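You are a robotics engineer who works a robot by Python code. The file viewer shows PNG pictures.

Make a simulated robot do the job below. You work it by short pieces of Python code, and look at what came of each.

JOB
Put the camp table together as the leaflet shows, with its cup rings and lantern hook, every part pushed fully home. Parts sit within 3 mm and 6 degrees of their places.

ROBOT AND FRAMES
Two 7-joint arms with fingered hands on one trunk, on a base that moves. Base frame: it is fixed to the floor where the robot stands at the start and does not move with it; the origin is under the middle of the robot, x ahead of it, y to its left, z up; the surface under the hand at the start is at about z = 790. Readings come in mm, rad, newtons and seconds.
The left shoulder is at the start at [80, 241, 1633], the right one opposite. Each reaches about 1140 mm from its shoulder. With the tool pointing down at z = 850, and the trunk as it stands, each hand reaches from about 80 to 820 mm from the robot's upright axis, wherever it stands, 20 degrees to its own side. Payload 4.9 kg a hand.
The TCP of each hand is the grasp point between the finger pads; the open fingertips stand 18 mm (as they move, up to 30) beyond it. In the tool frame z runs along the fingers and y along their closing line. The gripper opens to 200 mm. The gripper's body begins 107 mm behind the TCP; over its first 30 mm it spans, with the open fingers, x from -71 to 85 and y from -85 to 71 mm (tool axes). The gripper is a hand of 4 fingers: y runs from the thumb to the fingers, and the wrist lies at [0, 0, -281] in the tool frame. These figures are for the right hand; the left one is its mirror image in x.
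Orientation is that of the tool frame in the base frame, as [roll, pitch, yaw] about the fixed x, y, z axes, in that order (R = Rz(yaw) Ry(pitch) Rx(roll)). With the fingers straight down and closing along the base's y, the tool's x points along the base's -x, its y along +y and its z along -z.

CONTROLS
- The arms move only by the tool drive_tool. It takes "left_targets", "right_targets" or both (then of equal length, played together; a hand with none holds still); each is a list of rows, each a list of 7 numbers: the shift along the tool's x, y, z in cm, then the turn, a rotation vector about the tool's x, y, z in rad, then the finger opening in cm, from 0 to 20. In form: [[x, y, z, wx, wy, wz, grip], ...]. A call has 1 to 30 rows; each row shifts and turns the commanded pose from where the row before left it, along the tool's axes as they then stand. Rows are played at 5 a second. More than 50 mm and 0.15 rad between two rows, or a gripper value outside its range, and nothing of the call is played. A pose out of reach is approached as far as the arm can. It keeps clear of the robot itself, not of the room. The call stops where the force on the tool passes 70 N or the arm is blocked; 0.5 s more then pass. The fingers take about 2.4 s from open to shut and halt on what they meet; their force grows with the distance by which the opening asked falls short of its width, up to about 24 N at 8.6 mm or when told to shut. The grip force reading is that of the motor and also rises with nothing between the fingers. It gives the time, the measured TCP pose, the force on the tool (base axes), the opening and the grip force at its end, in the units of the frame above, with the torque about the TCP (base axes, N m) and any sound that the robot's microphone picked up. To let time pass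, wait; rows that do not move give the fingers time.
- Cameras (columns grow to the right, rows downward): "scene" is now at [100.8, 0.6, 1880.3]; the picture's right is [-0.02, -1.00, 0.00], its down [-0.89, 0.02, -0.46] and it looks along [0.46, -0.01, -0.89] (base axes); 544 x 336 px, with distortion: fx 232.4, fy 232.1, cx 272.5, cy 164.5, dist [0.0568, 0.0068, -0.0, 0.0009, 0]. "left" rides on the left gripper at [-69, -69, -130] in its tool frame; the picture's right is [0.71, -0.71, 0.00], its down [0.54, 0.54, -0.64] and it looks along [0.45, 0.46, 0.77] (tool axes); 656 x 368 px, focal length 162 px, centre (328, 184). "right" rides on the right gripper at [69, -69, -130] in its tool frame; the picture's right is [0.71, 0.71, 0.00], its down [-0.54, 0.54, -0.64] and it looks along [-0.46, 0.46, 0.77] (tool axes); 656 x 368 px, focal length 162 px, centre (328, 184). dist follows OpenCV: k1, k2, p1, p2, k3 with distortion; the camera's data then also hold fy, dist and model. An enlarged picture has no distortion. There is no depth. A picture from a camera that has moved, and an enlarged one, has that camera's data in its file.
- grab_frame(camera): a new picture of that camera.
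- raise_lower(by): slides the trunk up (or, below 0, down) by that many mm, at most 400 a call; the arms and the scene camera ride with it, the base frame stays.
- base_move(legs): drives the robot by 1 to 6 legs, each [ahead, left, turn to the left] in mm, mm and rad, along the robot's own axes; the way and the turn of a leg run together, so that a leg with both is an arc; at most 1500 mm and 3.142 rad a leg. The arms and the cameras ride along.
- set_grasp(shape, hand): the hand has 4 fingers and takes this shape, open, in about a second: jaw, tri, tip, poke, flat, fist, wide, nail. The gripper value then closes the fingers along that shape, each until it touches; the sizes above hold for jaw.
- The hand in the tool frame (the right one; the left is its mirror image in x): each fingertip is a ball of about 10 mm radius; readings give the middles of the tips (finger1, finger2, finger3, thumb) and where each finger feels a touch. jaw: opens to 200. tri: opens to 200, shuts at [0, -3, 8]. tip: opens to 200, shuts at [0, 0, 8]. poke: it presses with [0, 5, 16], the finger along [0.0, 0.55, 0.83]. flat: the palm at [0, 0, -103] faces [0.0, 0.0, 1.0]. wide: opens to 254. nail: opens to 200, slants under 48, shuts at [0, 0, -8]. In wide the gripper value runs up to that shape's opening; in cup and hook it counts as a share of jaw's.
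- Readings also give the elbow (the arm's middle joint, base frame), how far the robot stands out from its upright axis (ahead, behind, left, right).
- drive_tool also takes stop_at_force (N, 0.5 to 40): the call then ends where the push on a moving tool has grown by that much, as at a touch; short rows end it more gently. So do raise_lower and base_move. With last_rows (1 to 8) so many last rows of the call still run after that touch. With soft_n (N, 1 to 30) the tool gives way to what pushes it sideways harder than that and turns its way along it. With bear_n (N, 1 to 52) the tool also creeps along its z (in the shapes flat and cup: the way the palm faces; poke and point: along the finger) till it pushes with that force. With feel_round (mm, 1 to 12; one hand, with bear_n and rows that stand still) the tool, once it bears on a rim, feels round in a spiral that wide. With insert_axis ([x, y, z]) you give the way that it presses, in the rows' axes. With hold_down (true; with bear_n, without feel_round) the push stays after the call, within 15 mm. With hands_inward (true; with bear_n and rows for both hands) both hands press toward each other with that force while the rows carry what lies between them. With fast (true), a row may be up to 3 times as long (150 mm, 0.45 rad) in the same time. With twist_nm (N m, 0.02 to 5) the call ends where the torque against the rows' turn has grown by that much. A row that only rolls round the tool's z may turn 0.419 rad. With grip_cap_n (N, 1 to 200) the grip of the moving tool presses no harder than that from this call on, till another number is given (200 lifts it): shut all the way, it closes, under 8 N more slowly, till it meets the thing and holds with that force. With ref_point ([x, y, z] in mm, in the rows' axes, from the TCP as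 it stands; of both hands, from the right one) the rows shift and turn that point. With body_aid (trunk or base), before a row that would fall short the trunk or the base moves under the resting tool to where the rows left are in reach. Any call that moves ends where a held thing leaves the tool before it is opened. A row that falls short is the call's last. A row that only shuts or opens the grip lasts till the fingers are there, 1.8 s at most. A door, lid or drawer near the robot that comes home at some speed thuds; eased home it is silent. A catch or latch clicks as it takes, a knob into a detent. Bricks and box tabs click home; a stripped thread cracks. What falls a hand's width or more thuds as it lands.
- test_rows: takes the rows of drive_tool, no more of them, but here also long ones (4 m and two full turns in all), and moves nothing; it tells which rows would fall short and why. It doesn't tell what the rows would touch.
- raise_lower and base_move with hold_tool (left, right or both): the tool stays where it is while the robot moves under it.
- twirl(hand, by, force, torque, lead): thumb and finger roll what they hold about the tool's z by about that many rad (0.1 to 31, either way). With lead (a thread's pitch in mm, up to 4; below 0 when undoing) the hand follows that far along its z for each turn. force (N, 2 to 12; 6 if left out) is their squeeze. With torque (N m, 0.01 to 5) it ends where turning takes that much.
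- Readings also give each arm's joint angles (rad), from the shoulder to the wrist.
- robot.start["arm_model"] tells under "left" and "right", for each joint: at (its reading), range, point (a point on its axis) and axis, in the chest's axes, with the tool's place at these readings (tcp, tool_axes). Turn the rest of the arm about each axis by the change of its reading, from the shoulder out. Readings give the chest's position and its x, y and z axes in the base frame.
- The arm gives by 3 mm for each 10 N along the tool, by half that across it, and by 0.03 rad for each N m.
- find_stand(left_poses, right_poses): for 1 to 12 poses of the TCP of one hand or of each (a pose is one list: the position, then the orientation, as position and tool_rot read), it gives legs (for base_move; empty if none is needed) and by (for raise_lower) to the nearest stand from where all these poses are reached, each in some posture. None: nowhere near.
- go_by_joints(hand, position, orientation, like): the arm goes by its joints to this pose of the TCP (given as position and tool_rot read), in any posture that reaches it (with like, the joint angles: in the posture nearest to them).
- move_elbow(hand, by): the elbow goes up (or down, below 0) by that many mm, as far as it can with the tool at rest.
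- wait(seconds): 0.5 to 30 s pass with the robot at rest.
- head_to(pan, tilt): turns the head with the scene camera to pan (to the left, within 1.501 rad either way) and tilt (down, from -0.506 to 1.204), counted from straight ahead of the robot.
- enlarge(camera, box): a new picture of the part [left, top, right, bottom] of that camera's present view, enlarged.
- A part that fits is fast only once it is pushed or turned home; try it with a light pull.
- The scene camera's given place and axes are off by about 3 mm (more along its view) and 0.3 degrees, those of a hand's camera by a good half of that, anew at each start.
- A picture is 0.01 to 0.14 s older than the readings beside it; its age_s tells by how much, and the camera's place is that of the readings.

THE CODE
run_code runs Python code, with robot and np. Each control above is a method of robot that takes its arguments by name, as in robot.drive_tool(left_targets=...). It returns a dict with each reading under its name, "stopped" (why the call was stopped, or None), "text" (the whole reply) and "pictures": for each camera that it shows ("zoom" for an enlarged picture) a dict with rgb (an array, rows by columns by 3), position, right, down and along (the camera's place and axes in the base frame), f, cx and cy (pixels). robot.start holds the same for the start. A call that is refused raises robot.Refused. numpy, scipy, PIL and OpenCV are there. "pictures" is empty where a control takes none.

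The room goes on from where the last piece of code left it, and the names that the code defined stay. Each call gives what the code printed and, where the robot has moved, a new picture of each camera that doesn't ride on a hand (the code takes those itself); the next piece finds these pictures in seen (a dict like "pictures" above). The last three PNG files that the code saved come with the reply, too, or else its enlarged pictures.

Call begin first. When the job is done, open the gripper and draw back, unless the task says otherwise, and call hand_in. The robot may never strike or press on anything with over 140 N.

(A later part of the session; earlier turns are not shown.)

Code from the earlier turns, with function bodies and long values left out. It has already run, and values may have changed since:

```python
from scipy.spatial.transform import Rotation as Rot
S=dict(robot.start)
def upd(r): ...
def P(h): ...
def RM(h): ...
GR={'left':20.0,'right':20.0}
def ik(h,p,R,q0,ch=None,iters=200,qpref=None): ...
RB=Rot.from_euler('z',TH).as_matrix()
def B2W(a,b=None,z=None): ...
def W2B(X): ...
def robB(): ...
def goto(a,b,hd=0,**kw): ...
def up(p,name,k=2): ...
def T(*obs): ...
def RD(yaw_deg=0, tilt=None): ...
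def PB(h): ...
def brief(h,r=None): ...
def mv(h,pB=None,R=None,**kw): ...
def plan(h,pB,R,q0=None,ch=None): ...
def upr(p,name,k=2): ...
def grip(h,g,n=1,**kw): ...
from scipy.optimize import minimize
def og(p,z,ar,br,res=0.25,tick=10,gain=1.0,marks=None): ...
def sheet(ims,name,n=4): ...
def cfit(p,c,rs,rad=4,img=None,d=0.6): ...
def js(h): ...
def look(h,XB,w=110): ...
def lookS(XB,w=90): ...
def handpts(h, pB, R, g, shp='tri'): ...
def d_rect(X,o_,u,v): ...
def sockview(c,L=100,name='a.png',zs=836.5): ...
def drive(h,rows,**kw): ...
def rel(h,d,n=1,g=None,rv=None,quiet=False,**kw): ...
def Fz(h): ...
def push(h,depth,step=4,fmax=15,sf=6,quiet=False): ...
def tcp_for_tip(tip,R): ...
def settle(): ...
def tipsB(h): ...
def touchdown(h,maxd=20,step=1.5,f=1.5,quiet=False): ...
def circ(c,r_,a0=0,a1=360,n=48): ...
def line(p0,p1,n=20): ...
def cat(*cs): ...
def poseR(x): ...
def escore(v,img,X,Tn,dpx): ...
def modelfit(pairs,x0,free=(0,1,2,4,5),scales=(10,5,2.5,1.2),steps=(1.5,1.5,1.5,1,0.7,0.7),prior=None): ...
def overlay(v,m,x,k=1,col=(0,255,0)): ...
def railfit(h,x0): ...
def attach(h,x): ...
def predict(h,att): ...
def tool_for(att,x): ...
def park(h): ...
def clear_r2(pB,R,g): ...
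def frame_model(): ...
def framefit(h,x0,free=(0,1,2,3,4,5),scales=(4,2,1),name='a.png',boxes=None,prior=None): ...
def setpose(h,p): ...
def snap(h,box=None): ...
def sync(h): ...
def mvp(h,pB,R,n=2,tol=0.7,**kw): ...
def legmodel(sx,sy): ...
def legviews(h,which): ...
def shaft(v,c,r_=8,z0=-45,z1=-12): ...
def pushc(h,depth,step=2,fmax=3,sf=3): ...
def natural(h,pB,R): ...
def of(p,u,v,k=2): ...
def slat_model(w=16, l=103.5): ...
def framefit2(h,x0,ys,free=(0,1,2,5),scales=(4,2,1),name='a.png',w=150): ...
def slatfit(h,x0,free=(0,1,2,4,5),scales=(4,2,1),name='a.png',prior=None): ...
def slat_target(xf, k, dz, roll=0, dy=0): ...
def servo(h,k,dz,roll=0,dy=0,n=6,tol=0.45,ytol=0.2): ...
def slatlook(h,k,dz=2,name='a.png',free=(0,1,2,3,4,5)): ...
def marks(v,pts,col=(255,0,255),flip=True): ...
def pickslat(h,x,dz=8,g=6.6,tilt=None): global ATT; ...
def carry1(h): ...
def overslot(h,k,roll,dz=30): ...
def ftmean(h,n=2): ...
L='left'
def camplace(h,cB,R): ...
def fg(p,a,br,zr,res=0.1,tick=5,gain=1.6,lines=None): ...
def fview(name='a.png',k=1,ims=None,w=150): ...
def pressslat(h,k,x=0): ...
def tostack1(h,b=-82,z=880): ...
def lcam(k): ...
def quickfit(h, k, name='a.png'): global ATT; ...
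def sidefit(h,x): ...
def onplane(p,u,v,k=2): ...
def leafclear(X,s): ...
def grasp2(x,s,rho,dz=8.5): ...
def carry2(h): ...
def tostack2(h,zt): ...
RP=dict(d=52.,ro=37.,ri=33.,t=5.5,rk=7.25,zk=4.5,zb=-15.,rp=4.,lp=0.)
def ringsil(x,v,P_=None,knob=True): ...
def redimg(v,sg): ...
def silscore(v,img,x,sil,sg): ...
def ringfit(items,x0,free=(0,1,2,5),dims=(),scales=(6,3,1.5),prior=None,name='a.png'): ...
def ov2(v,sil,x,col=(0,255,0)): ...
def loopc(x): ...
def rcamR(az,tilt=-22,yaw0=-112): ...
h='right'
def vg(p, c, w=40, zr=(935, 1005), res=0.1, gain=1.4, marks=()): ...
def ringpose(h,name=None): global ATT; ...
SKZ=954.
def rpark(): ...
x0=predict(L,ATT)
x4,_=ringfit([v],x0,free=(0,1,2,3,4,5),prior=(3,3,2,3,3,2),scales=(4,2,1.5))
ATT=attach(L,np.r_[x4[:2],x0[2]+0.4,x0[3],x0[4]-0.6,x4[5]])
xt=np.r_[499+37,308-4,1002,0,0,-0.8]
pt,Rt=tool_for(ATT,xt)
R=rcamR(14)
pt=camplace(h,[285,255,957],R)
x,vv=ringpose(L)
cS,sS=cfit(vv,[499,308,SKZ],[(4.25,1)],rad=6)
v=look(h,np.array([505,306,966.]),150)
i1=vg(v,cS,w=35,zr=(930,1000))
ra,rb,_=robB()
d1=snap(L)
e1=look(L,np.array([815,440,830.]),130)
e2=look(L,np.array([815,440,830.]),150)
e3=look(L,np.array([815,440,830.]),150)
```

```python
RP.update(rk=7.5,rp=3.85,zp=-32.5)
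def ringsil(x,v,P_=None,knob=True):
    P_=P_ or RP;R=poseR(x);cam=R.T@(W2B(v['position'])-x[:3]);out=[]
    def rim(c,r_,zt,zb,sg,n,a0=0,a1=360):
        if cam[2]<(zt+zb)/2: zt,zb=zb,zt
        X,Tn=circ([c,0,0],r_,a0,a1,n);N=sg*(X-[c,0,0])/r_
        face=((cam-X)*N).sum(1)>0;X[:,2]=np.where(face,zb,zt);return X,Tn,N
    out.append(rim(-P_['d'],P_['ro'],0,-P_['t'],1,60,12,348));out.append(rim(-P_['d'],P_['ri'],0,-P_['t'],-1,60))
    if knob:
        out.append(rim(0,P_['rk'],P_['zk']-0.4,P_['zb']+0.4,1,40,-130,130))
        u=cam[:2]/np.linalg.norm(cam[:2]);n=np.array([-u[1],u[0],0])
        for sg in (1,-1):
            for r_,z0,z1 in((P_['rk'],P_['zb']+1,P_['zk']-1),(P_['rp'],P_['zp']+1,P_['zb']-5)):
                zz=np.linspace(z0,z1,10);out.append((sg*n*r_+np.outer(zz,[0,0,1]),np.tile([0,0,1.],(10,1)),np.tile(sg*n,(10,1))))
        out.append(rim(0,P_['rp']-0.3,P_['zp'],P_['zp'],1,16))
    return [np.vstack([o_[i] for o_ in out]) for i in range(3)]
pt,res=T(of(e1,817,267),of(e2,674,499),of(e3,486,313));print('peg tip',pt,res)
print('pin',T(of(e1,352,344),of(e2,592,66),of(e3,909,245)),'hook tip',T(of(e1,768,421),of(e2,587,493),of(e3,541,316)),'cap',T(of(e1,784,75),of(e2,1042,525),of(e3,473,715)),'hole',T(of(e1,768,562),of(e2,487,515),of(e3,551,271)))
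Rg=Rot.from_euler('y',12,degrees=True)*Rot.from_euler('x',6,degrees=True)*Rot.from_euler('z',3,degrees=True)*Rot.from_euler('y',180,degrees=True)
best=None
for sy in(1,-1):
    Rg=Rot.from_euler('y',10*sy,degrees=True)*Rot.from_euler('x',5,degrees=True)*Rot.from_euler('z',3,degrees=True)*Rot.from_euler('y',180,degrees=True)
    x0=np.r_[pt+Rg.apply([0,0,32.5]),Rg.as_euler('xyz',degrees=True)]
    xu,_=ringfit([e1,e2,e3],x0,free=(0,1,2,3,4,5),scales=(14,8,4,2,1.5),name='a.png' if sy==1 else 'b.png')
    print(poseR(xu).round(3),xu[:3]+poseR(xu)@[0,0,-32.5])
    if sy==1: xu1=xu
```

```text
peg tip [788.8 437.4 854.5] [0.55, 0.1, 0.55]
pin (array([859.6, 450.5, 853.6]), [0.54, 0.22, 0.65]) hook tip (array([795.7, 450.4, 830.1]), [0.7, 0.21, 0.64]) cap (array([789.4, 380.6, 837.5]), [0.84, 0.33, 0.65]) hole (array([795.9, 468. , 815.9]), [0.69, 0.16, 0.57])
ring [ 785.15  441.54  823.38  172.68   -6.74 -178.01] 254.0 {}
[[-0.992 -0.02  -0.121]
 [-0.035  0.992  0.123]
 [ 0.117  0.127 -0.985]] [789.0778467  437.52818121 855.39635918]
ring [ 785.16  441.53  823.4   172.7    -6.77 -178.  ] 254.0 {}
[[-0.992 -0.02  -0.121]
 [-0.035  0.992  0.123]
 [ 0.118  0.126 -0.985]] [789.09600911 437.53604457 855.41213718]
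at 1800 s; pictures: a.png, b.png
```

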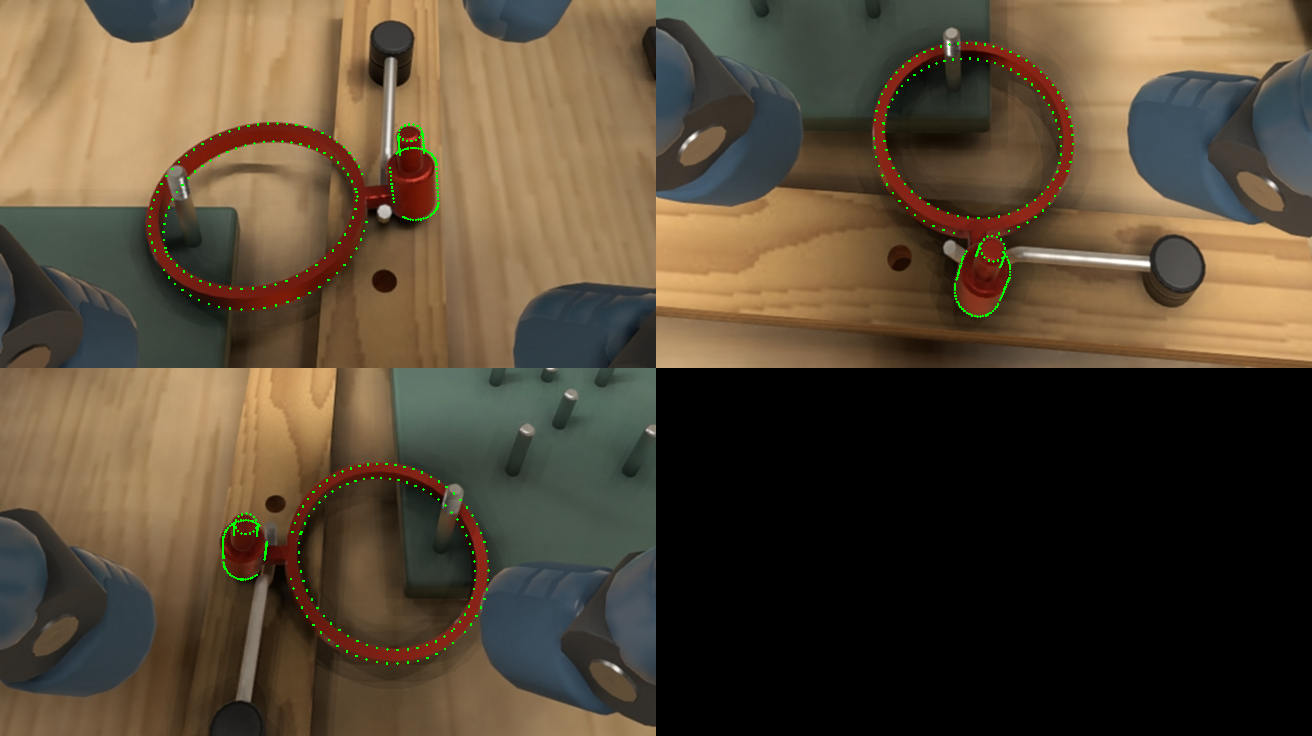

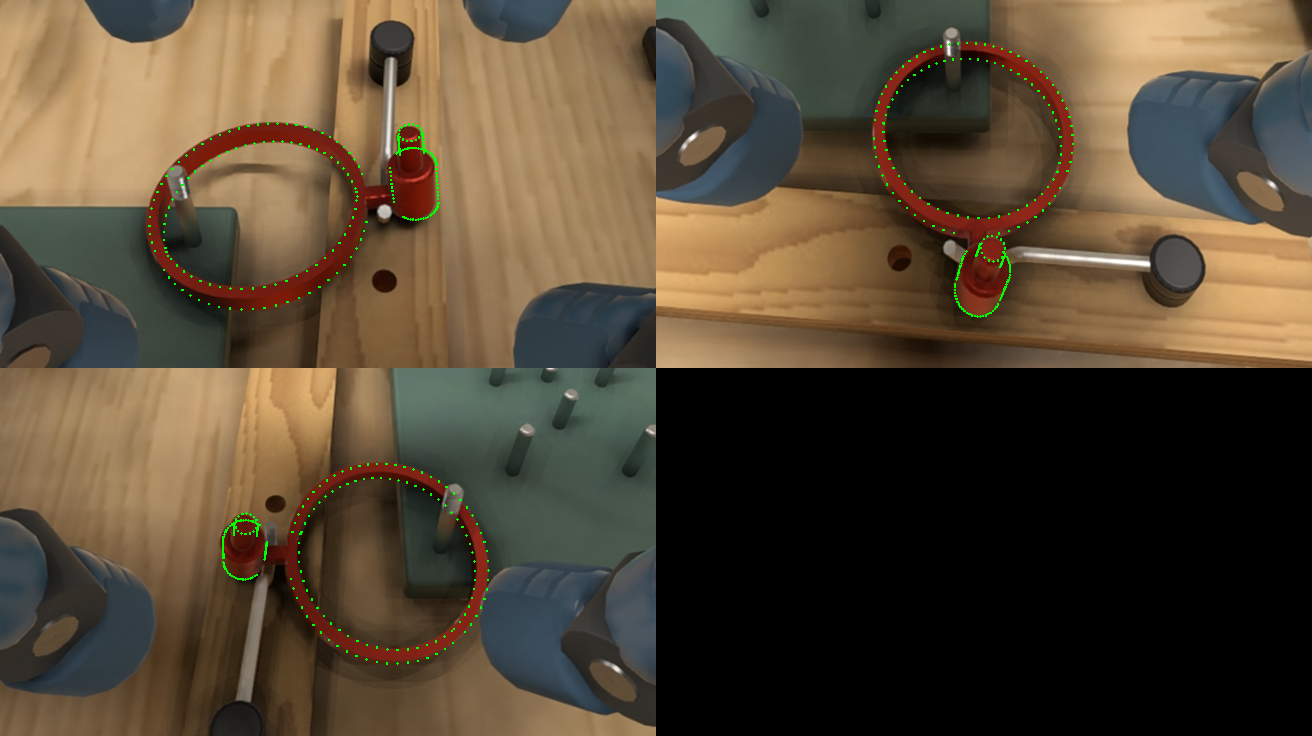

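```python
Ru=poseR(xu1)
def Rz(d): return Rot.from_euler('z',d,degrees=True).as_matrix()
def Rx(d): return Rot.from_euler('x',d,degrees=True).as_matrix()
def Ry(d): return Rot.from_euler('y',d,degrees=True).as_matrix()
R0u=Ry(180)   # nominal upside-down ring
def lefthand(Rring,yaw): return RB@Rring@R0u.T@RB.T@RD(yaw)
def righthand(Rring): return RB@Rring@RB.T@RD(-45)
Rho=Rz(15)@Rx(-90)@Rz(90)@R0u;print(Rho.round(2))
oho=np.array([620,420,1170.])
pR=oho+Rho@[-52.9,0,5];pL=oho+Rho@[0,0,-35.5]
for yw in (-135,-225,-45):
    print('yaw',yw)
    q=plan(L,xu1[:3]+Ru@[0,0,-35.5],lefthand(Ru,yw),[-0.3,0.6,0.5,1.1,-0.3,-1.6,np.radians(yw+80)])
    q1=q.copy();ok=True
    for t in np.linspace(0,1,7)[1:]:
        Rr=Rz(15*t)@Rx(-90*t)@Rz(90*t)@R0u;pp=np.array([790,440,1000.])*(1-t)+t*oho+Rr@[0,0,-35.5]
        q1,e1_,e2_,pts=ik(L,B2W(pp),lefthand(Rr,yw),q1)
        print('   ',q1.round(2),round(e1_,1),round(e2_,2),W2B(pts[3]).round())
print('right')
q1=np.array([0,0.4,0,1.6,0,-1.8,-0.7])
for t in np.linspace(0,1,7):
    Rr=Rot.from_rotvec(t*Rot.from_matrix(Rho).as_rotvec()).as_matrix();pp=np.array([560,200,1050.])*(1-t)+t*pR
    q1,e1_,e2_,pts=ik(h,B2W(pp),righthand(Rr),q1);print('   ',q1.round(2),round(e1_,1),round(e2_,2),W2B(pts[3]).round(),W2B(pts[5]).round())
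```

```text
[[-0.   -0.97  0.26]
 [-0.   -0.26 -0.97]
 [ 1.   -0.   -0.  ]]
yaw -135
q [-0.22  0.88  0.41  0.39 -0.44 -1.37 -0.66] err 0.0 0.0 elbow [ 447.  439. 1306.] wrist [ 823.  402. 1135.]
    [-0.38  0.65  0.64  1.4  -0.12 -1.98 -0.67] 0.0 0.0 [ 370.  417. 1227.]
    [-0.29  0.57  0.62  1.52  0.23 -1.98 -0.31] 27.1 0.1 [ 350.  452. 1205.]
    [ 0.12  0.42  0.16  1.6   0.8  -1.98  0.21] 3.7 0.01 [ 301.  539. 1171.]
    [ 0.12  0.33  0.28  1.64  1.05 -1.96  0.5 ] 0.0 0.0 [ 264.  538. 1153.]
    [ 0.11  0.23  0.36  1.67  1.31 -1.9   0.77] 0.0 0.0 [ 222.  535. 1136.]
    [ 0.09  0.12  0.4   1.67  1.58 -1.8   1.  ] 0.0 0.0 [ 175.  530. 1124.]
yaw -225
q [-0.22  0.87  0.41  0.39 -0.44 -1.37 -2.24] err 0.0 0.0 elbow [ 447.  439. 1305.] wrist [ 823.  402. 1135.]
    [-0.38  0.65  0.64  1.4  -0.12 -1.98 -2.24] 0.0 0.0 [ 370.  417. 1227.]
    [-0.29  0.57  0.62  1.52  0.23 -1.98 -1.88] 27.1 0.1 [ 350.  452. 1204.]
    [ 0.12  0.42  0.16  1.6   0.8  -1.98 -1.36] 3.7 0.01 [ 301.  539. 1171.]
    [ 0.12  0.33  0.28  1.64  1.05 -1.96 -1.07] 0.0 0.0 [ 264.  538. 1153.]
    [ 0.11  0.23  0.36  1.67  1.31 -1.9  -0.8 ] 0.0 0.0 [ 222.  535. 1136.]
    [ 0.1   0.12  0.4   1.67  1.58 -1.8  -0.57] 0.0 0.0 [ 175.  530. 1124.]
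yaw -45
q [-0.22  0.88  0.41  0.39 -0.44 -1.37  0.91] err 0.0 0.0 elbow [ 447.  439. 1306.] wrist [ 823.  403. 1135.]
    [-0.38  0.65  0.64  1.4  -0.12 -1.98  0.9 ] 0.0 0.0 [ 370.  417. 1227.]
    [-0.29  0.57  0.62  1.52  0.23 -1.98  1.26] 27.1 0.1 [ 350.  452. 1204.]
    [ 0.12  0.42  0.16  1.6   0.8  -1.98  1.78] 3.7 0.01 [ 301.  539. 1171.]
    [ 0.12  0.33  0.28  1.64  1.05 -1.96  2.07] 0.0 0.0 [ 264.  538. 1153.]
    [ 0.11  0.23  0.36  1.67  1.31 -1.9   2.34] 0.0 0.0 [ 222.  535. 1136.]
    [ 0.1   0.12  0.4   1.67  1.58 -1.8   2.57] 0.0 0.0 [ 175.  530. 1124.]
right
    [-0.16  0.24 -0.23  1.94  0.06 -1.98 -0.37] 54.8 0.2 [ 225.   56. 1136.] [ 559.  200. 1336.]
    [-0.12  0.15 -0.21  2.04  0.23 -1.95 -0.58] 0.0 0.0 [ 189.   45. 1125.] [ 529.  166. 1330.]
    [-0.08  0.08 -0.17  2.06  0.46 -1.73 -0.84] 0.0 0.0 [ 160.   37. 1119.] [ 518.  130. 1307.]
    [-0.05  0.06 -0.13  1.98  0.75 -1.56 -1.17] 0.0 0.0 [ 151.   32. 1118.] [ 532.  103. 1266.]
    [-0.04  0.1  -0.11  1.8   1.07 -1.47 -1.55] 0.0 0.0 [ 169.   32. 1121.] [ 568.   92. 1215.]
    [-0.06  0.21 -0.1   1.54  1.37 -1.49 -1.95] 0.0 0.0 [ 216.   37. 1132.] [ 624.  105. 1163.]
    [-0.14  0.39 -0.09  1.17  1.6  -1.61 -2.37] 0.0 0.0 [ 291.   56. 1164.] [ 694.  144. 1117.]
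at 1800 s; pictures: none, as the robot has not moved
```

```python
mv(L,[790,440,960],RD(-135),quiet=True);goto(45,268);grip(L,2.3,3)
Rl=lefthand(Ru,-135)
mvp(L,xu1[:3]+Ru@[0,0,-35.5-28],Rl,n=2,stop_at_force=2.5);js(L)
v=look(L,xu1[:3]+[22,0,8],170);xu,_=ringfit([v],xu1,free=(0,1),scales=(8,4,2,1.5),name='b.png')
if not S['stopped']: mvp(L,xu[:3]+Ru@[0,0,-35.5],Rl,n=3,tol=0.6,step=6,stop_at_force=2)
v=look(L,xu1[:3]+[22,0,8],170);xu2,_=ringfit([v],xu,free=(0,1),scales=(4,2,1.5));print((Ru.T@(PB(L)-xu2[:3])).round(1))
```

```text
base [ 42.287 268.504   0.001] None
left B [792.8 434.3 886.4] yaw,tb,ta [-133.64    7.01    7.43] F [ 0.2 -0.4 -0.5] T [-0.02  0.03 -0.01] w 22.6 gf 0.1 stop None
left [-0.421, 0.672, 0.578, 0.901, -0.478, -1.611, -0.775] elbow [ 415.  409. 1236.]
ring [ 785.43  440.42  823.38  172.68   -6.74 -178.01] 43.0 {}
left B [789.1 436.2 857.6] yaw,tb,ta [-133.86    7.27    7.25] F [-0.   0.5  0. ] T [ 0.02 -0.    0.  ] w 22.6 gf 0.0 stop None
ring [ 783.63  439.98  823.38  172.68   -6.74 -178.01] 41.5 {}
[ -1.3   0.5 -34.9]
at 1817 s; pictures: scene, b.png, a.png
```

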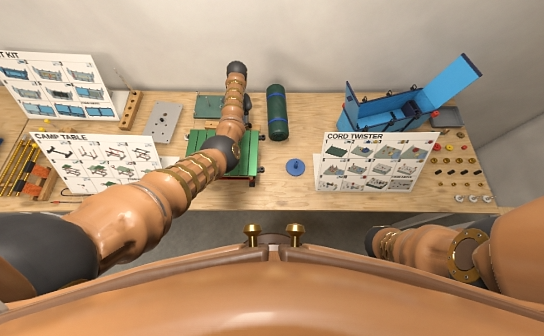

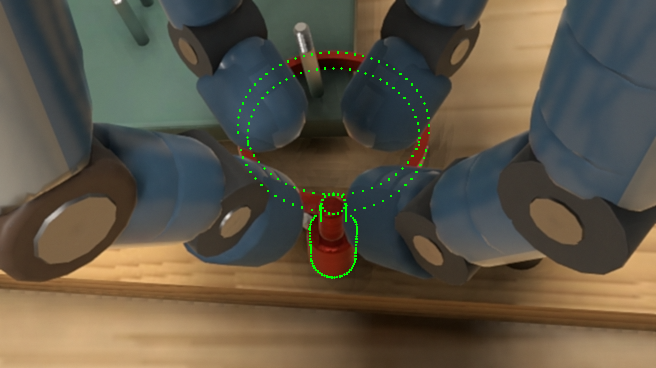

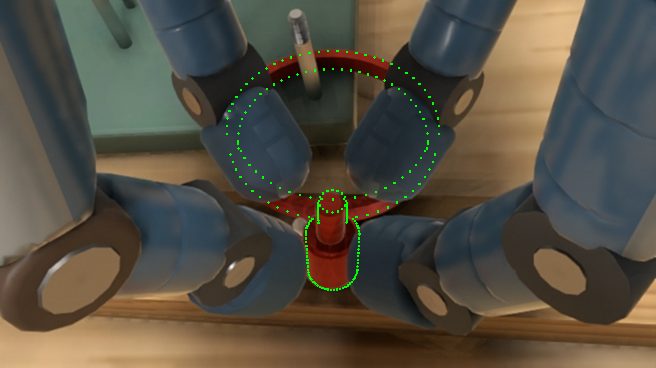

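```python
rel(L,[-0.6,-0.4,0],1,quiet=True)
grip(L,0,4,grip_cap_n=20);brief(L);print(np.array(S['left_fingertips']),S['left_touch']);sync(L)
v=look(L,xu1[:3]+[22,0,8],170);xu3,_=ringfit([v],xu2,free=(0,1),scales=(4,2,1.5),name='b.png');ATT=attach(L,xu3)
r=rel(L,[0.5,0,10],3,stop_at_force=3)
sync(L);x0=predict(L,ATT);v=look(L,x0[:3]+[22,0,8],170);xu4,_=ringfit([v],x0,free=(0,1,2,3,4,5),prior=(2,2,1,5,5,5),scales=(6,3,1.5));print((xu4-x0).round(1))
```

```text
left B [789.4 437.8 857.5] yaw,tb,ta [-133.85    7.21    7.12] F [-0.3  0.4  0.4] T [0.03 0.01 0.01] w 0.0 gf 15.0 stop None
[[-10.7  -0.2   8.7]
 [  0.   12.3   8.6]
 [ 10.3   0.5   8. ]
 [ -0.4  -9.1   8.1]] [[-4.6, 1.4, 9.3], [-0.3, 5.6, 8.2], [3.1, 1.3, 7.6], [0.1, -2.8, 8.0]]
ring [ 785.87  442.5   823.38  172.68   -6.74 -178.01] 16.6 {}
left B [789.9 437.9 867.6] yaw,tb,ta [-133.85    7.21    7.12] F [-0.1 -0.4  0.1] T [ 0.03  0.05 -0.02] w 0.0 gf 14.1 stop None
ring [ 787.71  440.45  833.16  172.75   -7.25 -178.04] 19.0 {}
[ 0.3 -0.4  0.1  0.  -0.6  0. ]
at 1821 s; pictures: scene, b.png, a.png
```

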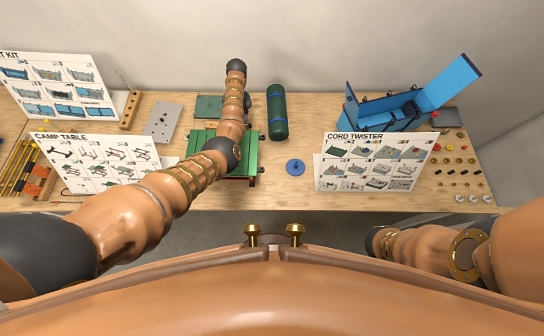

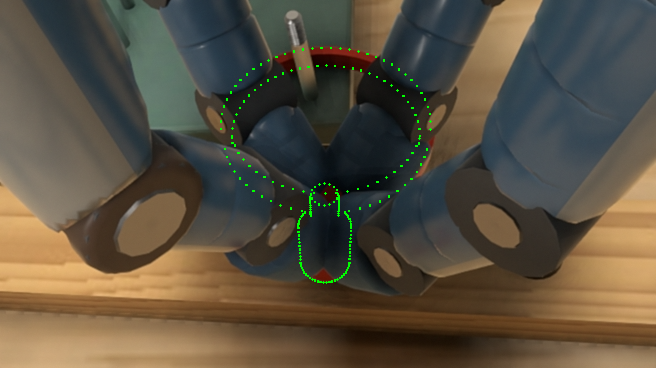

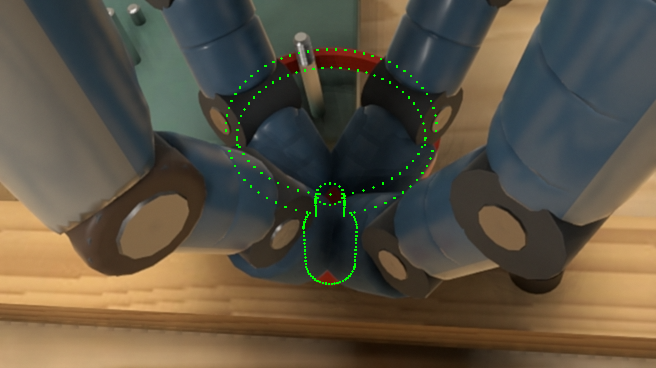

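```python
r=rel(L,[2,0,52],8,stop_at_force=3)
sync(L);x0=predict(L,ATT);v=look(L,x0[:3]+[22,0,8],170);xu4,_=ringfit([v],x0,free=(0,1,2,3,4,5),prior=(2,2,1,5,5,5),scales=(6,3,1.5));print((xu4-x0).round(1))
# rows for the turn to the hand-over pose, tested only
def horows(p0,R0,n=26):
    rows=[];pp,RR=B2W(p0),R0
    Rs=RB.T@R0;Rn=RB.T@lefthand(R0u,-135);dv=Rot.from_matrix(Rs@Rn.T).as_rotvec()
    for t in np.linspace(0,1,n+1)[1:]:
        Rr=Rz(15*t)@Rx(-90*t)@Rz(90*t)@Rot.from_rotvec(dv*(1-t)).as_matrix()@R0u
        p=np.array([p0[0]+(pL[0]-p0[0])*t**2,p0[1]+(pL[1]-p0[1])*t,p0[2]+(pL[2]-p0[2])*t]);R=lefthand(Rr,-135)
        d=RR.T@(B2W(p)-pp)/10;w=Rot.from_matrix(RR.T@R).as_rotvec();rows.append([*map(float,d),*map(float,w),0.]);pp,RR=B2W(p),R
    return rows
rows=horows(PB(L),RM(L));print(np.abs(np.array(rows)).max(0).round(2))
t=robot.test_rows(left_targets=rows);print(t['text'][:600])
```

```text
left B [789.9 436.9 918.8] yaw,tb,ta [-133.84    7.13    7.04] F [-0.6 -0.4 -0.5] T [0.01 0.   0.  ] w 0.0 gf 14.5 stop None
ring [ 788.3   442.47  884.59  173.08   -7.1  -177.83] 22.1 {}
[ 0.4 -0.5  0.1  0.5 -0.4  0.3]
[0.56 1.6  0.94 0.05 0.07 0.06 0.  ]
every row is in reach
left fingertips at the last pose, as now bent (base frame): [[721.0, 252.0, 1177.0], [722.0, 252.0, 1161.0], [706.0, 254.0, 1162.0], [707.0, 253.0, 1175.0]]
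at 1824 s; pictures: scene, a.png
```

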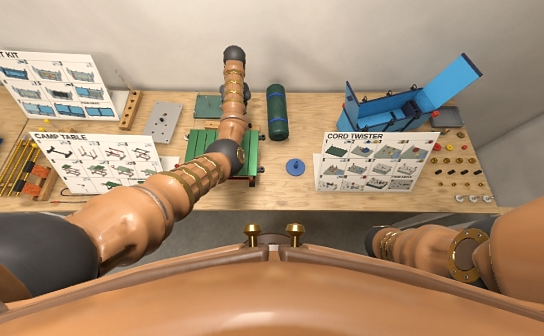

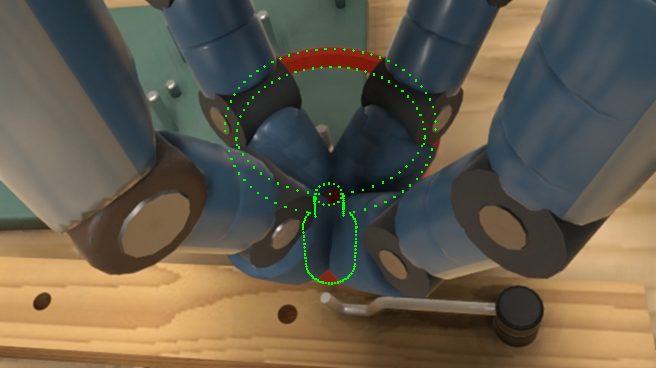

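```python
r=drive(L,rows);print(r['stopped']);brief(L);js(L);sync(L)
x0=predict(L,ATT);print(x0.round(1),poseR(x0).round(2))
up(lookS(x0[:3]+[0,0,-30],90),'a.png',2);upr(snap(L),'b.png',2)
```

```text
None
left B [ 609.3  454.5 1168.6] yaw,tb,ta [-45.07 -15.15 -90.12] F [ 0.6  0.4 -0.6] T [ 0.03  0.04 -0.06] w 0.0 gf 14.5 stop None
left [1.196, 0.031, -0.726, 1.773, 1.642, -1.766, 1.016] elbow [ 168.  540. 1117.]
[ 617.   421.4 1168.5 -136.6  -89.7 -118.5] [[-0.   -0.97  0.26]
 [-0.   -0.26 -0.97]
 [ 1.   -0.   -0.  ]]
at 1834 s; pictures: scene, a.png, b.png
```

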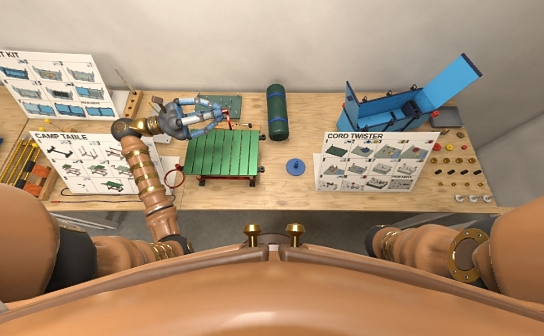

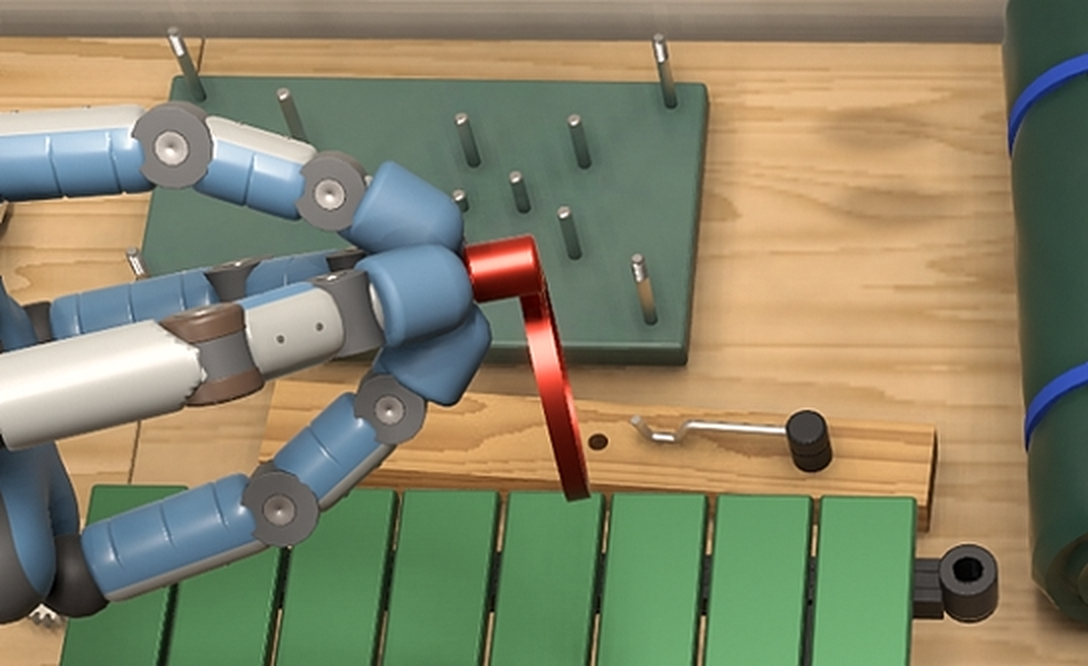

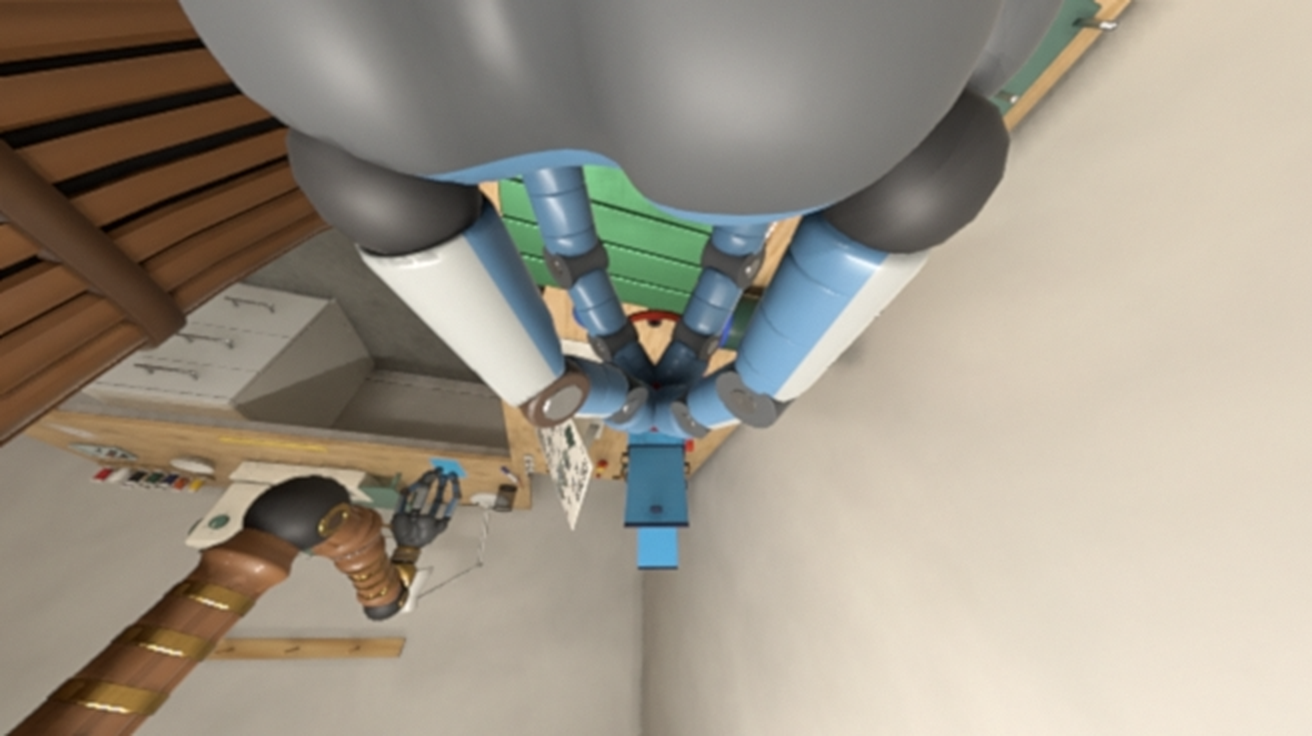

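```python
rel(L,[0,0,50],3);sync(L);xh=predict(L,ATT);Rh=poseR(xh)
grip(h,8.6,2,grip_cap_n=200)
mv(h,[400,-280,940],RD(-80),quiet=True);mv(h,[500,-60,990],RD(-60),quiet=True) if False else None
mv(h,[440,-120,970],RD(-60),quiet=True);js(h)
ppre=xh[:3]+Rh@[-52.9,0,5+60];p0=PB(h);rv=Rot.from_matrix(Rh).as_rotvec()
rows=[];pp,RR=P(h),RM(h);n=28;R00=RM(h)
for t in np.linspace(0,1,n+1)[1:]:
    R=righthand(Rot.from_rotvec(rv*t).as_matrix()@Rz(-15*(1-t)))
    p=p0+(ppre-p0)*np.array([t**1.5,1-(1-t)**1.5,t])
    d=RR.T@(B2W(p)-pp)/10;w=Rot.from_matrix(RR.T@R).as_rotvec();rows.append([*map(float,d),*map(float,w),8.6]);pp,RR=B2W(p),R
    if round(t*n)%4==0:
        X,s_=handpts('right',p,R,86);print(round(t,2),p.round(),'leaf',round(leafclear(X,s_)),'table',round((d_rect(X,[472,296,955],[210,0,0],[0,330,0])-s_).min()))
t=robot.test_rows(right_targets=rows);print(t['text'][:400])
```

```text
left B [ 610.1  453.1 1217.9] yaw,tb,ta [-45.05 -14.85 -90.08] F [ 0.7  0.4 -0.8] T [-0.01 -0.    0.01] w 0.0 gf 14.3 stop None
right [-0.112, -0.223, 0.475, 2.197, 0.117, -1.998, -0.826] elbow [  64.    4. 1116.]
0.14 [450. -21. 997.] leaf 56 table 273
0.29 [ 469.   69. 1025.] leaf 46 table 194
0.43 [ 495.  151. 1053.] leaf 58 table 145
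0.57 [ 524.  223. 1081.] leaf 87 table 115
0.71 [ 558.  284. 1109.] leaf 77 table 98
0.86 [ 595.  330. 1137.] leaf 68 table 120
1.0 [ 636.  356. 1165.] leaf 93 table 113
every row is in reach
right fingertips at the last pose, as now bent (base frame): [[670.0, 168.0, 1127.0], [670.0, 168.0, 1201.0], [744.0, 167.0, 1202.0], [745.0, 167.0, 1127.0]]
at 1841 s; pictures: scene
```

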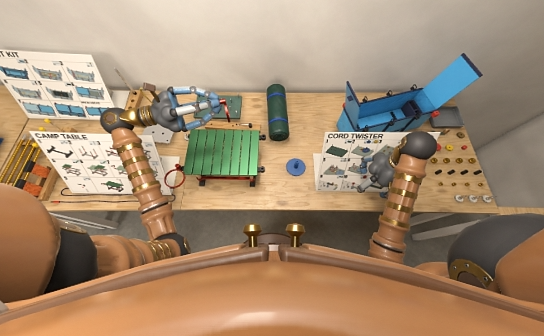

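```python
r=drive(h,rows);print(r['stopped']);js(h);sync(h);sync(L)
def ringfitR(items,x0,free=(0,1,2,3,4,5),scales=(8,4,2,1.5),prior=(6,6,6,6,6,8),name='a.png',knobonly=False):
    # fit with shifts and turns about the ring's own axes (no gimbal trouble)
    R0=poseR(x0);d=np.zeros(6);free=list(free)
    def mk(d): 
        Rn=R0@Rot.from_rotvec(np.radians(d[3:])).as_matrix();c=x0[:3]+R0@([-RP['d'],0,0]+d[:3])
        return np.r_[c+Rn@[RP['d'],0,0],Rot.from_matrix(Rn).as_euler('xyz',degrees=True)]
    for sg in scales:
        imgs=[redimg(v,sg) for v in items]
        def f(y):
            e=d.copy();e[free]=y;z=mk(e)
            return -sum(silscore(v,im,z,ringsil(z,v),sg) for v,im in zip(items,imgs))+np.sum((e/np.array(prior))**2)
        y0=d[free];s=minimize(f,y0,method='Nelder-Mead',options=dict(initial_simplex=np.vstack([y0,y0+np.eye(len(y0))*min(1.5,sg/3)]),xatol=0.02,fatol=0.005,maxfev=2500));d[free]=s.x
    x=mk(d);print('ring delta',d.round(2),round(-s.fun,1))
    if name: sheet([ov2(v,ringsil(x,v),x) for v in items],name,2)
    return x
xh=predict(L,ATT);v=look(h,xh[:3]+poseR(xh)@[-42,0,0],150);xh1=ringfitR([v],xh)
up(lookS(xh[:3]+[0,-30,-30],110),'b.png',2)
```

```text
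None
right [-0.243, 0.291, 0.192, 1.435, 1.546, -1.787, -2.213] elbow [ 286.   59. 1145.]
ring delta [-1.05 -2.    2.12 -1.8   0.25 -0.33] 58.1
at 1849 s; pictures: scene, a.png, b.png
```

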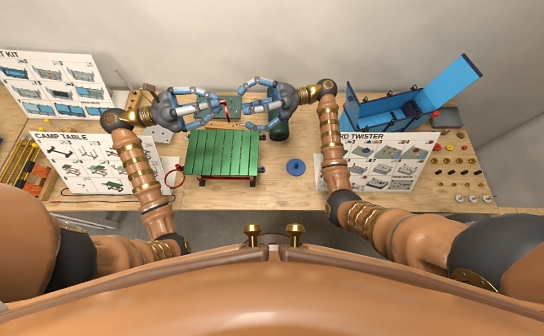

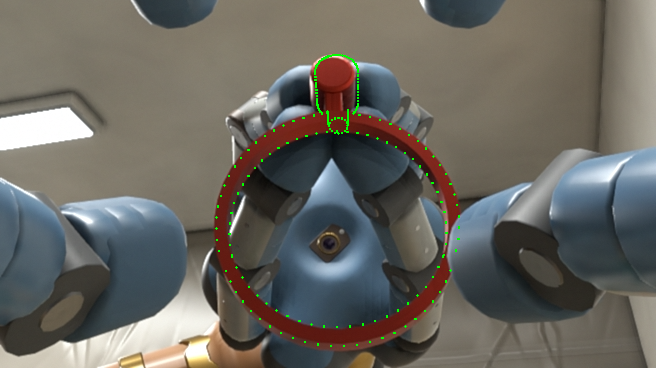

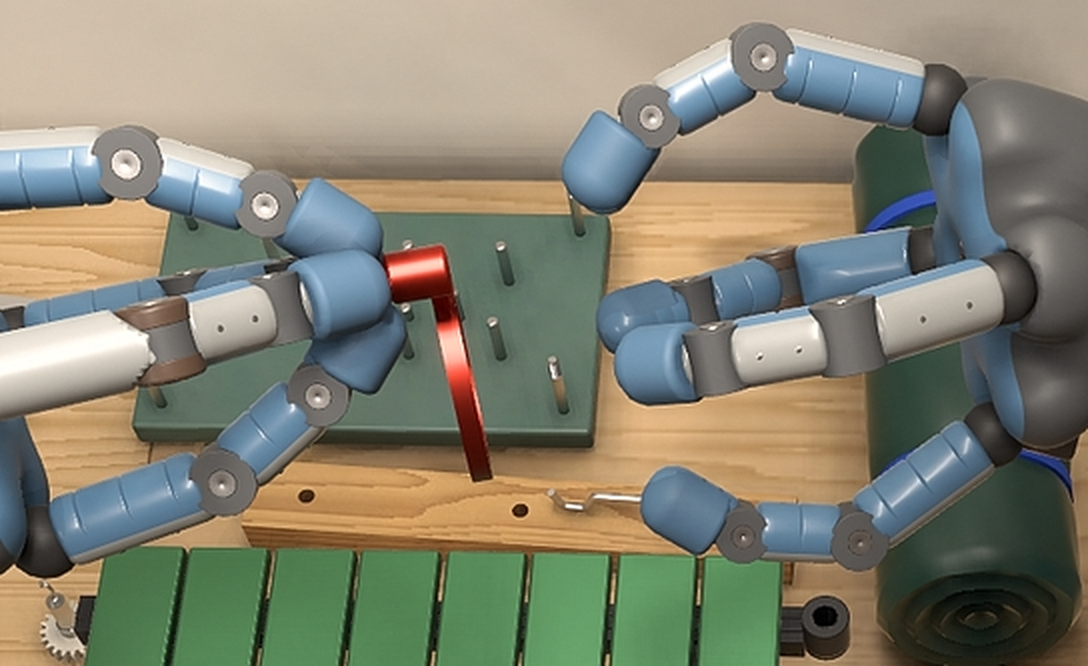

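```python
def hotarget(x,off=5): R=poseR(x);return x[:3]+R@[-52.9,0,off],righthand(R)
p,R=hotarget(xh1,25);mvp(h,p,R,n=1,step=10,stop_at_force=2.5)
v=look(h,xh1[:3]+poseR(xh1)@[-42,0,0],180);xh2=ringfitR([v],xh1,prior=(3,3,3,3,3,3),scales=(4,2,1.5),name=None)
p,R=hotarget(xh2,5.2)
if not S['stopped']: mvp(h,p,R,n=3,step=5,stop_at_force=2)
v=look(h,xh2[:3]+poseR(xh2)@[-42,0,0],200);xh3=ringfitR([v],xh2,prior=(3,3,3,3,3,3),scales=(4,2,1.5))
print((poseR(xh3).T@(PB(h)-xh3[:3])).round(1),np.degrees(Rot.from_matrix(righthand(poseR(xh3)).T@RM(h)).as_rotvec()).round(1))
up(lookS(xh[:3]+[0,0,-45],70),'b.png',2)
```

```text
right B [ 626.3  394.  1161.5] yaw,tb,ta [44.73 13.01 90.06] F [-0.4  0.3  0.8] T [-0.01 -0.01  0.04] w 85.6 gf 0.0 stop None
ring delta [-1.19  0.11  1.32  0.03 -1.21 -0.43] 54.6
right B [ 624.   413.9 1160.8] yaw,tb,ta [44.05 13.17 91.12] F [ 0.1  0.3 -0.1] T [ 0.03 -0.    0.01] w 85.6 gf 0.0 stop None
ring delta [-0.05  0.35  1.13  0.34  0.33  2.87] 51.8
[-53.7  -1.1   4.5] [ 0.  -0.5  2.9]
at 1857 s; pictures: scene, a.png, b.png
```

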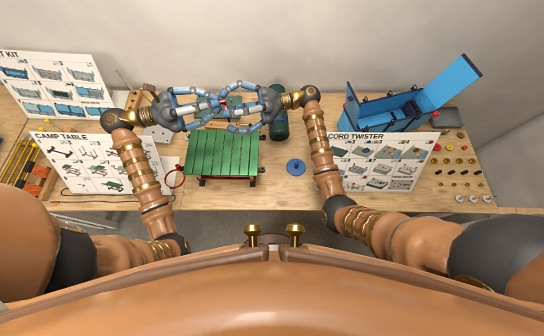

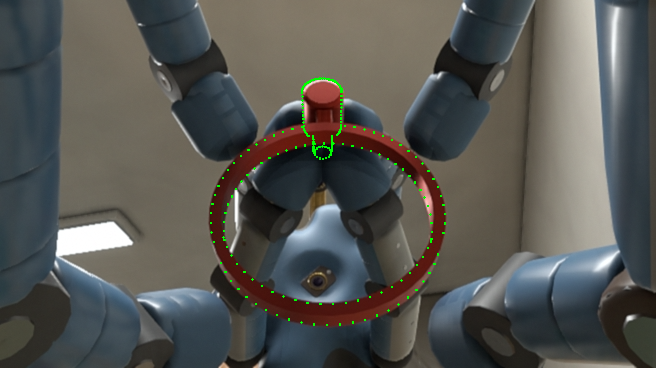

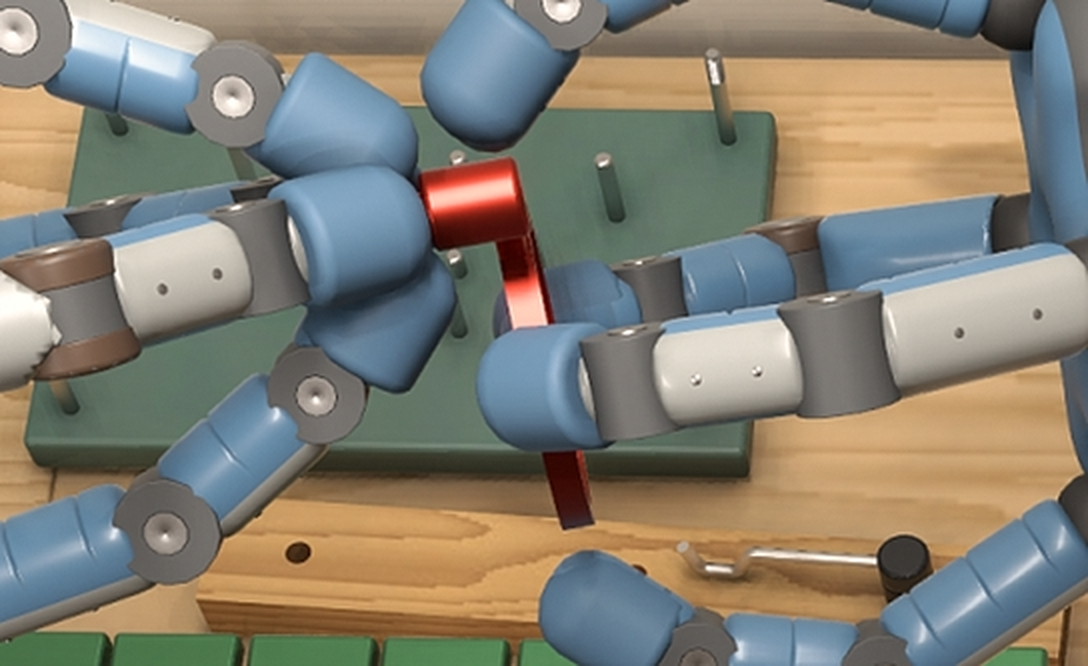

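```python
Rr=poseR(xh3);rel(h,Rr@[0.6,0.8,-0.2],1,quiet=True)
grip(h,0,4,grip_cap_n=10);brief(h);brief(L);print(np.array(S['right_fingertips']),S['right_touch'])
sync(h);v=look(h,xh3[:3]+Rr@[-42,0,0],200);xh4=ringfitR([v],xh3,prior=(3,3,3,3,3,3),scales=(4,2,1.5))
print((poseR(xh4).T@(PB(h)-xh4[:3])).round(1),np.degrees(Rot.from_matrix(righthand(poseR(xh4)).T@RM(h)).as_rotvec()).round(1))
up(lookS(xh[:3]+[0,0,-45],70),'b.png',2)
```

```text
right B [ 622.8  415.3 1160.9] yaw,tb,ta [44.1  13.18 91.13] F [ 0.1  1.  -0.9] T [-0.01  0.01 -0.01] w 69.0 gf 9.5 stop None
left B [ 609.   456.  1218.3] yaw,tb,ta [-45.11 -14.87 -90.28] F [ 0.6 -0.1 -0.6] T [-0.02 -0.03  0.01] w 0.0 gf 13.7 stop None
[[ 44.3   0.5   7.9]
 [ -0.3  44.3   8. ]
 [-43.8   0.    7.7]
 [  0.5 -42.1   7.7]] [[36.3, 0.2, 8.1], [0.7, 37.6, 7.7], [-37.2, -0.1, 7.9], [-1.1, -35.3, 8.1]]
ring delta [-0.04  0.57  0.43 -0.07  0.21  0.14] 50.7
[-53.5  -1.2   3.7] [-0.2 -0.6  3. ]
at 1861 s; pictures: scene, a.png, b.png
```

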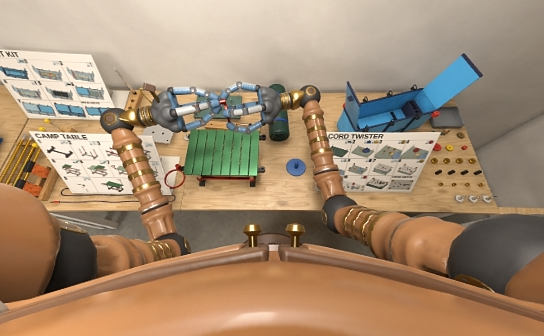

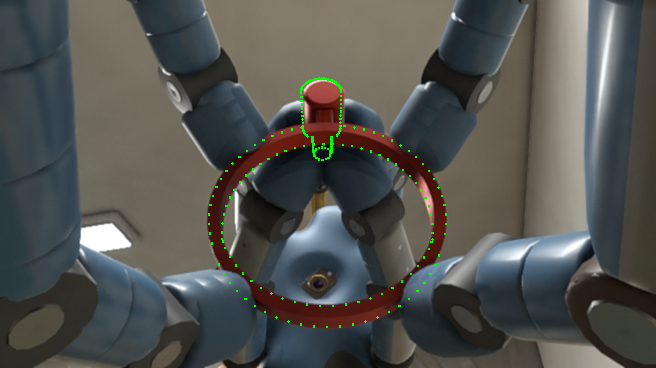

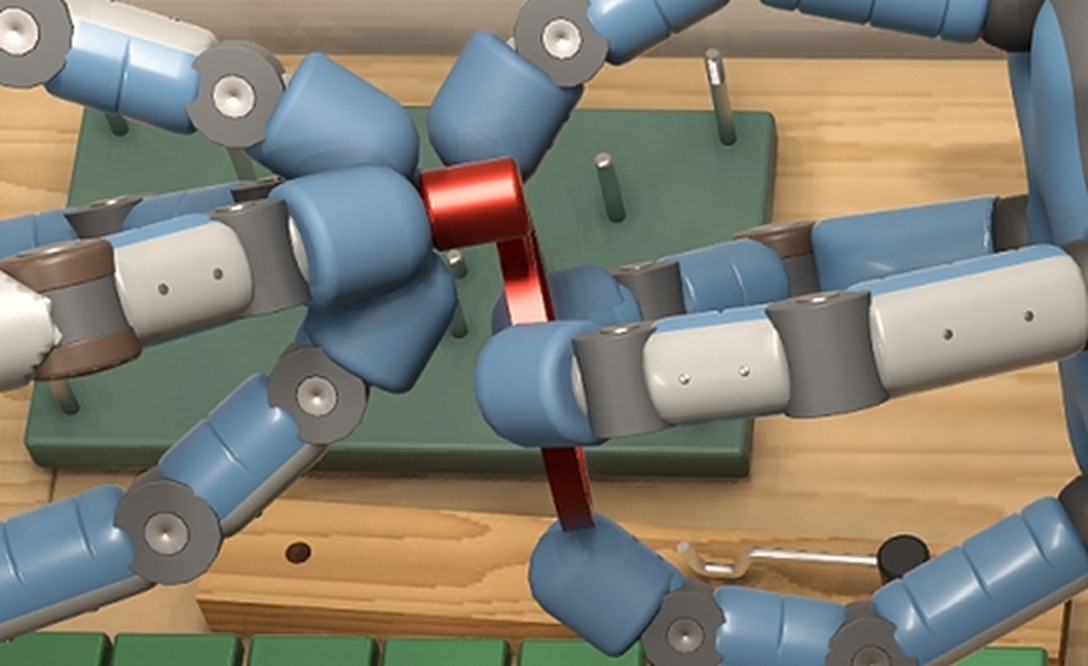

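```python
grip(L,2.5,3,grip_cap_n=200);rel(L,Rr@[0,0,-60],3)
sync(h);ATT=attach(h,xh4)
def holdchk(h,w=200,name='a.png'):
    global ATT
    sync(h);x0=predict(h,ATT);v=look(h,x0[:3]+poseR(x0)@[-36,0,-8],w);x=ringfitR([v],x0,prior=(2,2,2,2,2,3),scales=(3,1.5),name=name)
    print('  touch z',[None if t is None else t[2] for t in S[h+'_touch']],'w',S[h+'_gripper_width'],'gf',S[h+'_finger_force']);return x,v
x,v=holdchk(h);ATT=attach(h,x);upd(robot.wait(seconds=3));x,v=holdchk(h)
```

```text
left B [ 594.7  513.3 1218.2] yaw,tb,ta [-45.11 -14.87 -90.28] F [ 0.7 -0.1 -0.2] T [0.04 0.01 0.01] w 24.8 gf 0.1 stop None
ring delta [-0.09  0.09 -0.1  -0.11 -0.45 -0.94] 57.6
  touch z [7.8, 7.5, 7.6, 8.4] w 68.6 gf 9.9
ring delta [-0.06  0.12  0.04 -0.12  0.02  0.44] 58.4
  touch z [8.2, 8.0, 8.1, 9.0] w 68.7 gf 9.7
at 1869 s; pictures: scene, a.png
```

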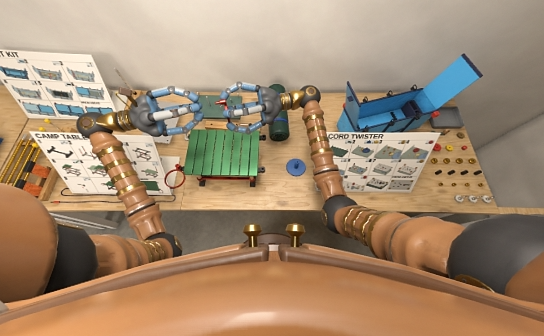

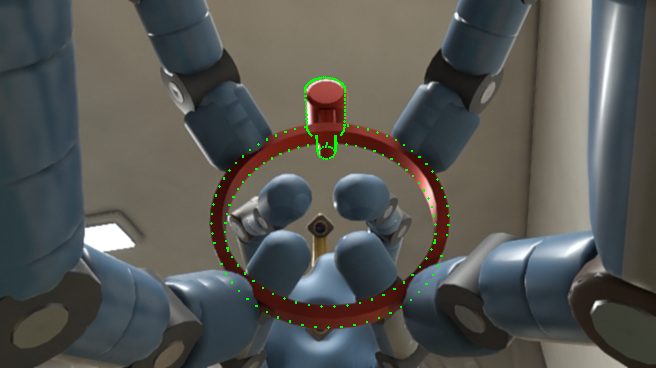

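```python
def arc(h,p1,R1,shape_=(1,1,1),n=None,g=None,check=True,**kw):
    p0=PB(h);R0=RM(h);rv=Rot.from_matrix(R1@R0.T).as_rotvec();p1=np.array(p1,float)
    n=n or min(30,int(max(np.linalg.norm(rv)/0.08,np.linalg.norm(p1-p0)/20))+1)
    rows=[];pp,RR=P(h),R0
    for t in np.linspace(0,1,n+1)[1:]:
        s=np.array([t**k if k>0 else 1-(1-t)**(-k) for k in shape_]);p=B2W(p0+(p1-p0)*s);R=Rot.from_rotvec(rv*t).as_matrix()@R0
        rows.append([*map(float,RR.T@(p-pp)/10),*map(float,Rot.from_matrix(RR.T@R).as_rotvec()),float(GR[h])]);pp,RR=p,R
    if check:
        tx=robot.test_rows(**{h+'_targets':rows})['text']
        if 'every row is in reach' not in tx: print(tx[:500]);return None
    r=drive(h,rows,**kw);brief(h);js(h);return r
r=arc(L,[770,700,1010],RD(-135),shape_=(-1.5,1,1))
xt=np.r_[600,360,1010,0,0,-0.8];pt,Rt=tool_for(ATT,xt)
if r is not None: r=arc(h,pt,Rt)
x,v=holdchk(h)
```

```text
left B [ 769.6  700.5 1013.8] yaw,tb,ta [-134.91   -0.19   -0.19] F [0.1 0.9 0.2] T [ 0.03 -0.02 -0.03] w 24.9 gf 0.0 stop None
left [1.004, 1.016, -1.48, 1.379, 1.007, -1.538, -0.428] elbow [ 365.  809. 1330.]
right B [ 547.9  358.7 1012.8] yaw,tb,ta [-47.7    0.04  -0.35] F [ 0.4 -0.1 -1.2] T [ 0.   -0.01 -0.01] w 68.0 gf 10.2 stop None
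right [0.096, 0.37, -0.951, 1.817, 0.326, -2.018, 0.227] elbow [ 310.   44. 1156.]
ring delta [-0.16 -0.24 -0.06  0.6  -0.01 -0.22] 70.0
  touch z [8.8, 7.6, 7.5, 8.7] w 68.0 gf 10.1
at 1883 s; pictures: scene, a.png
```

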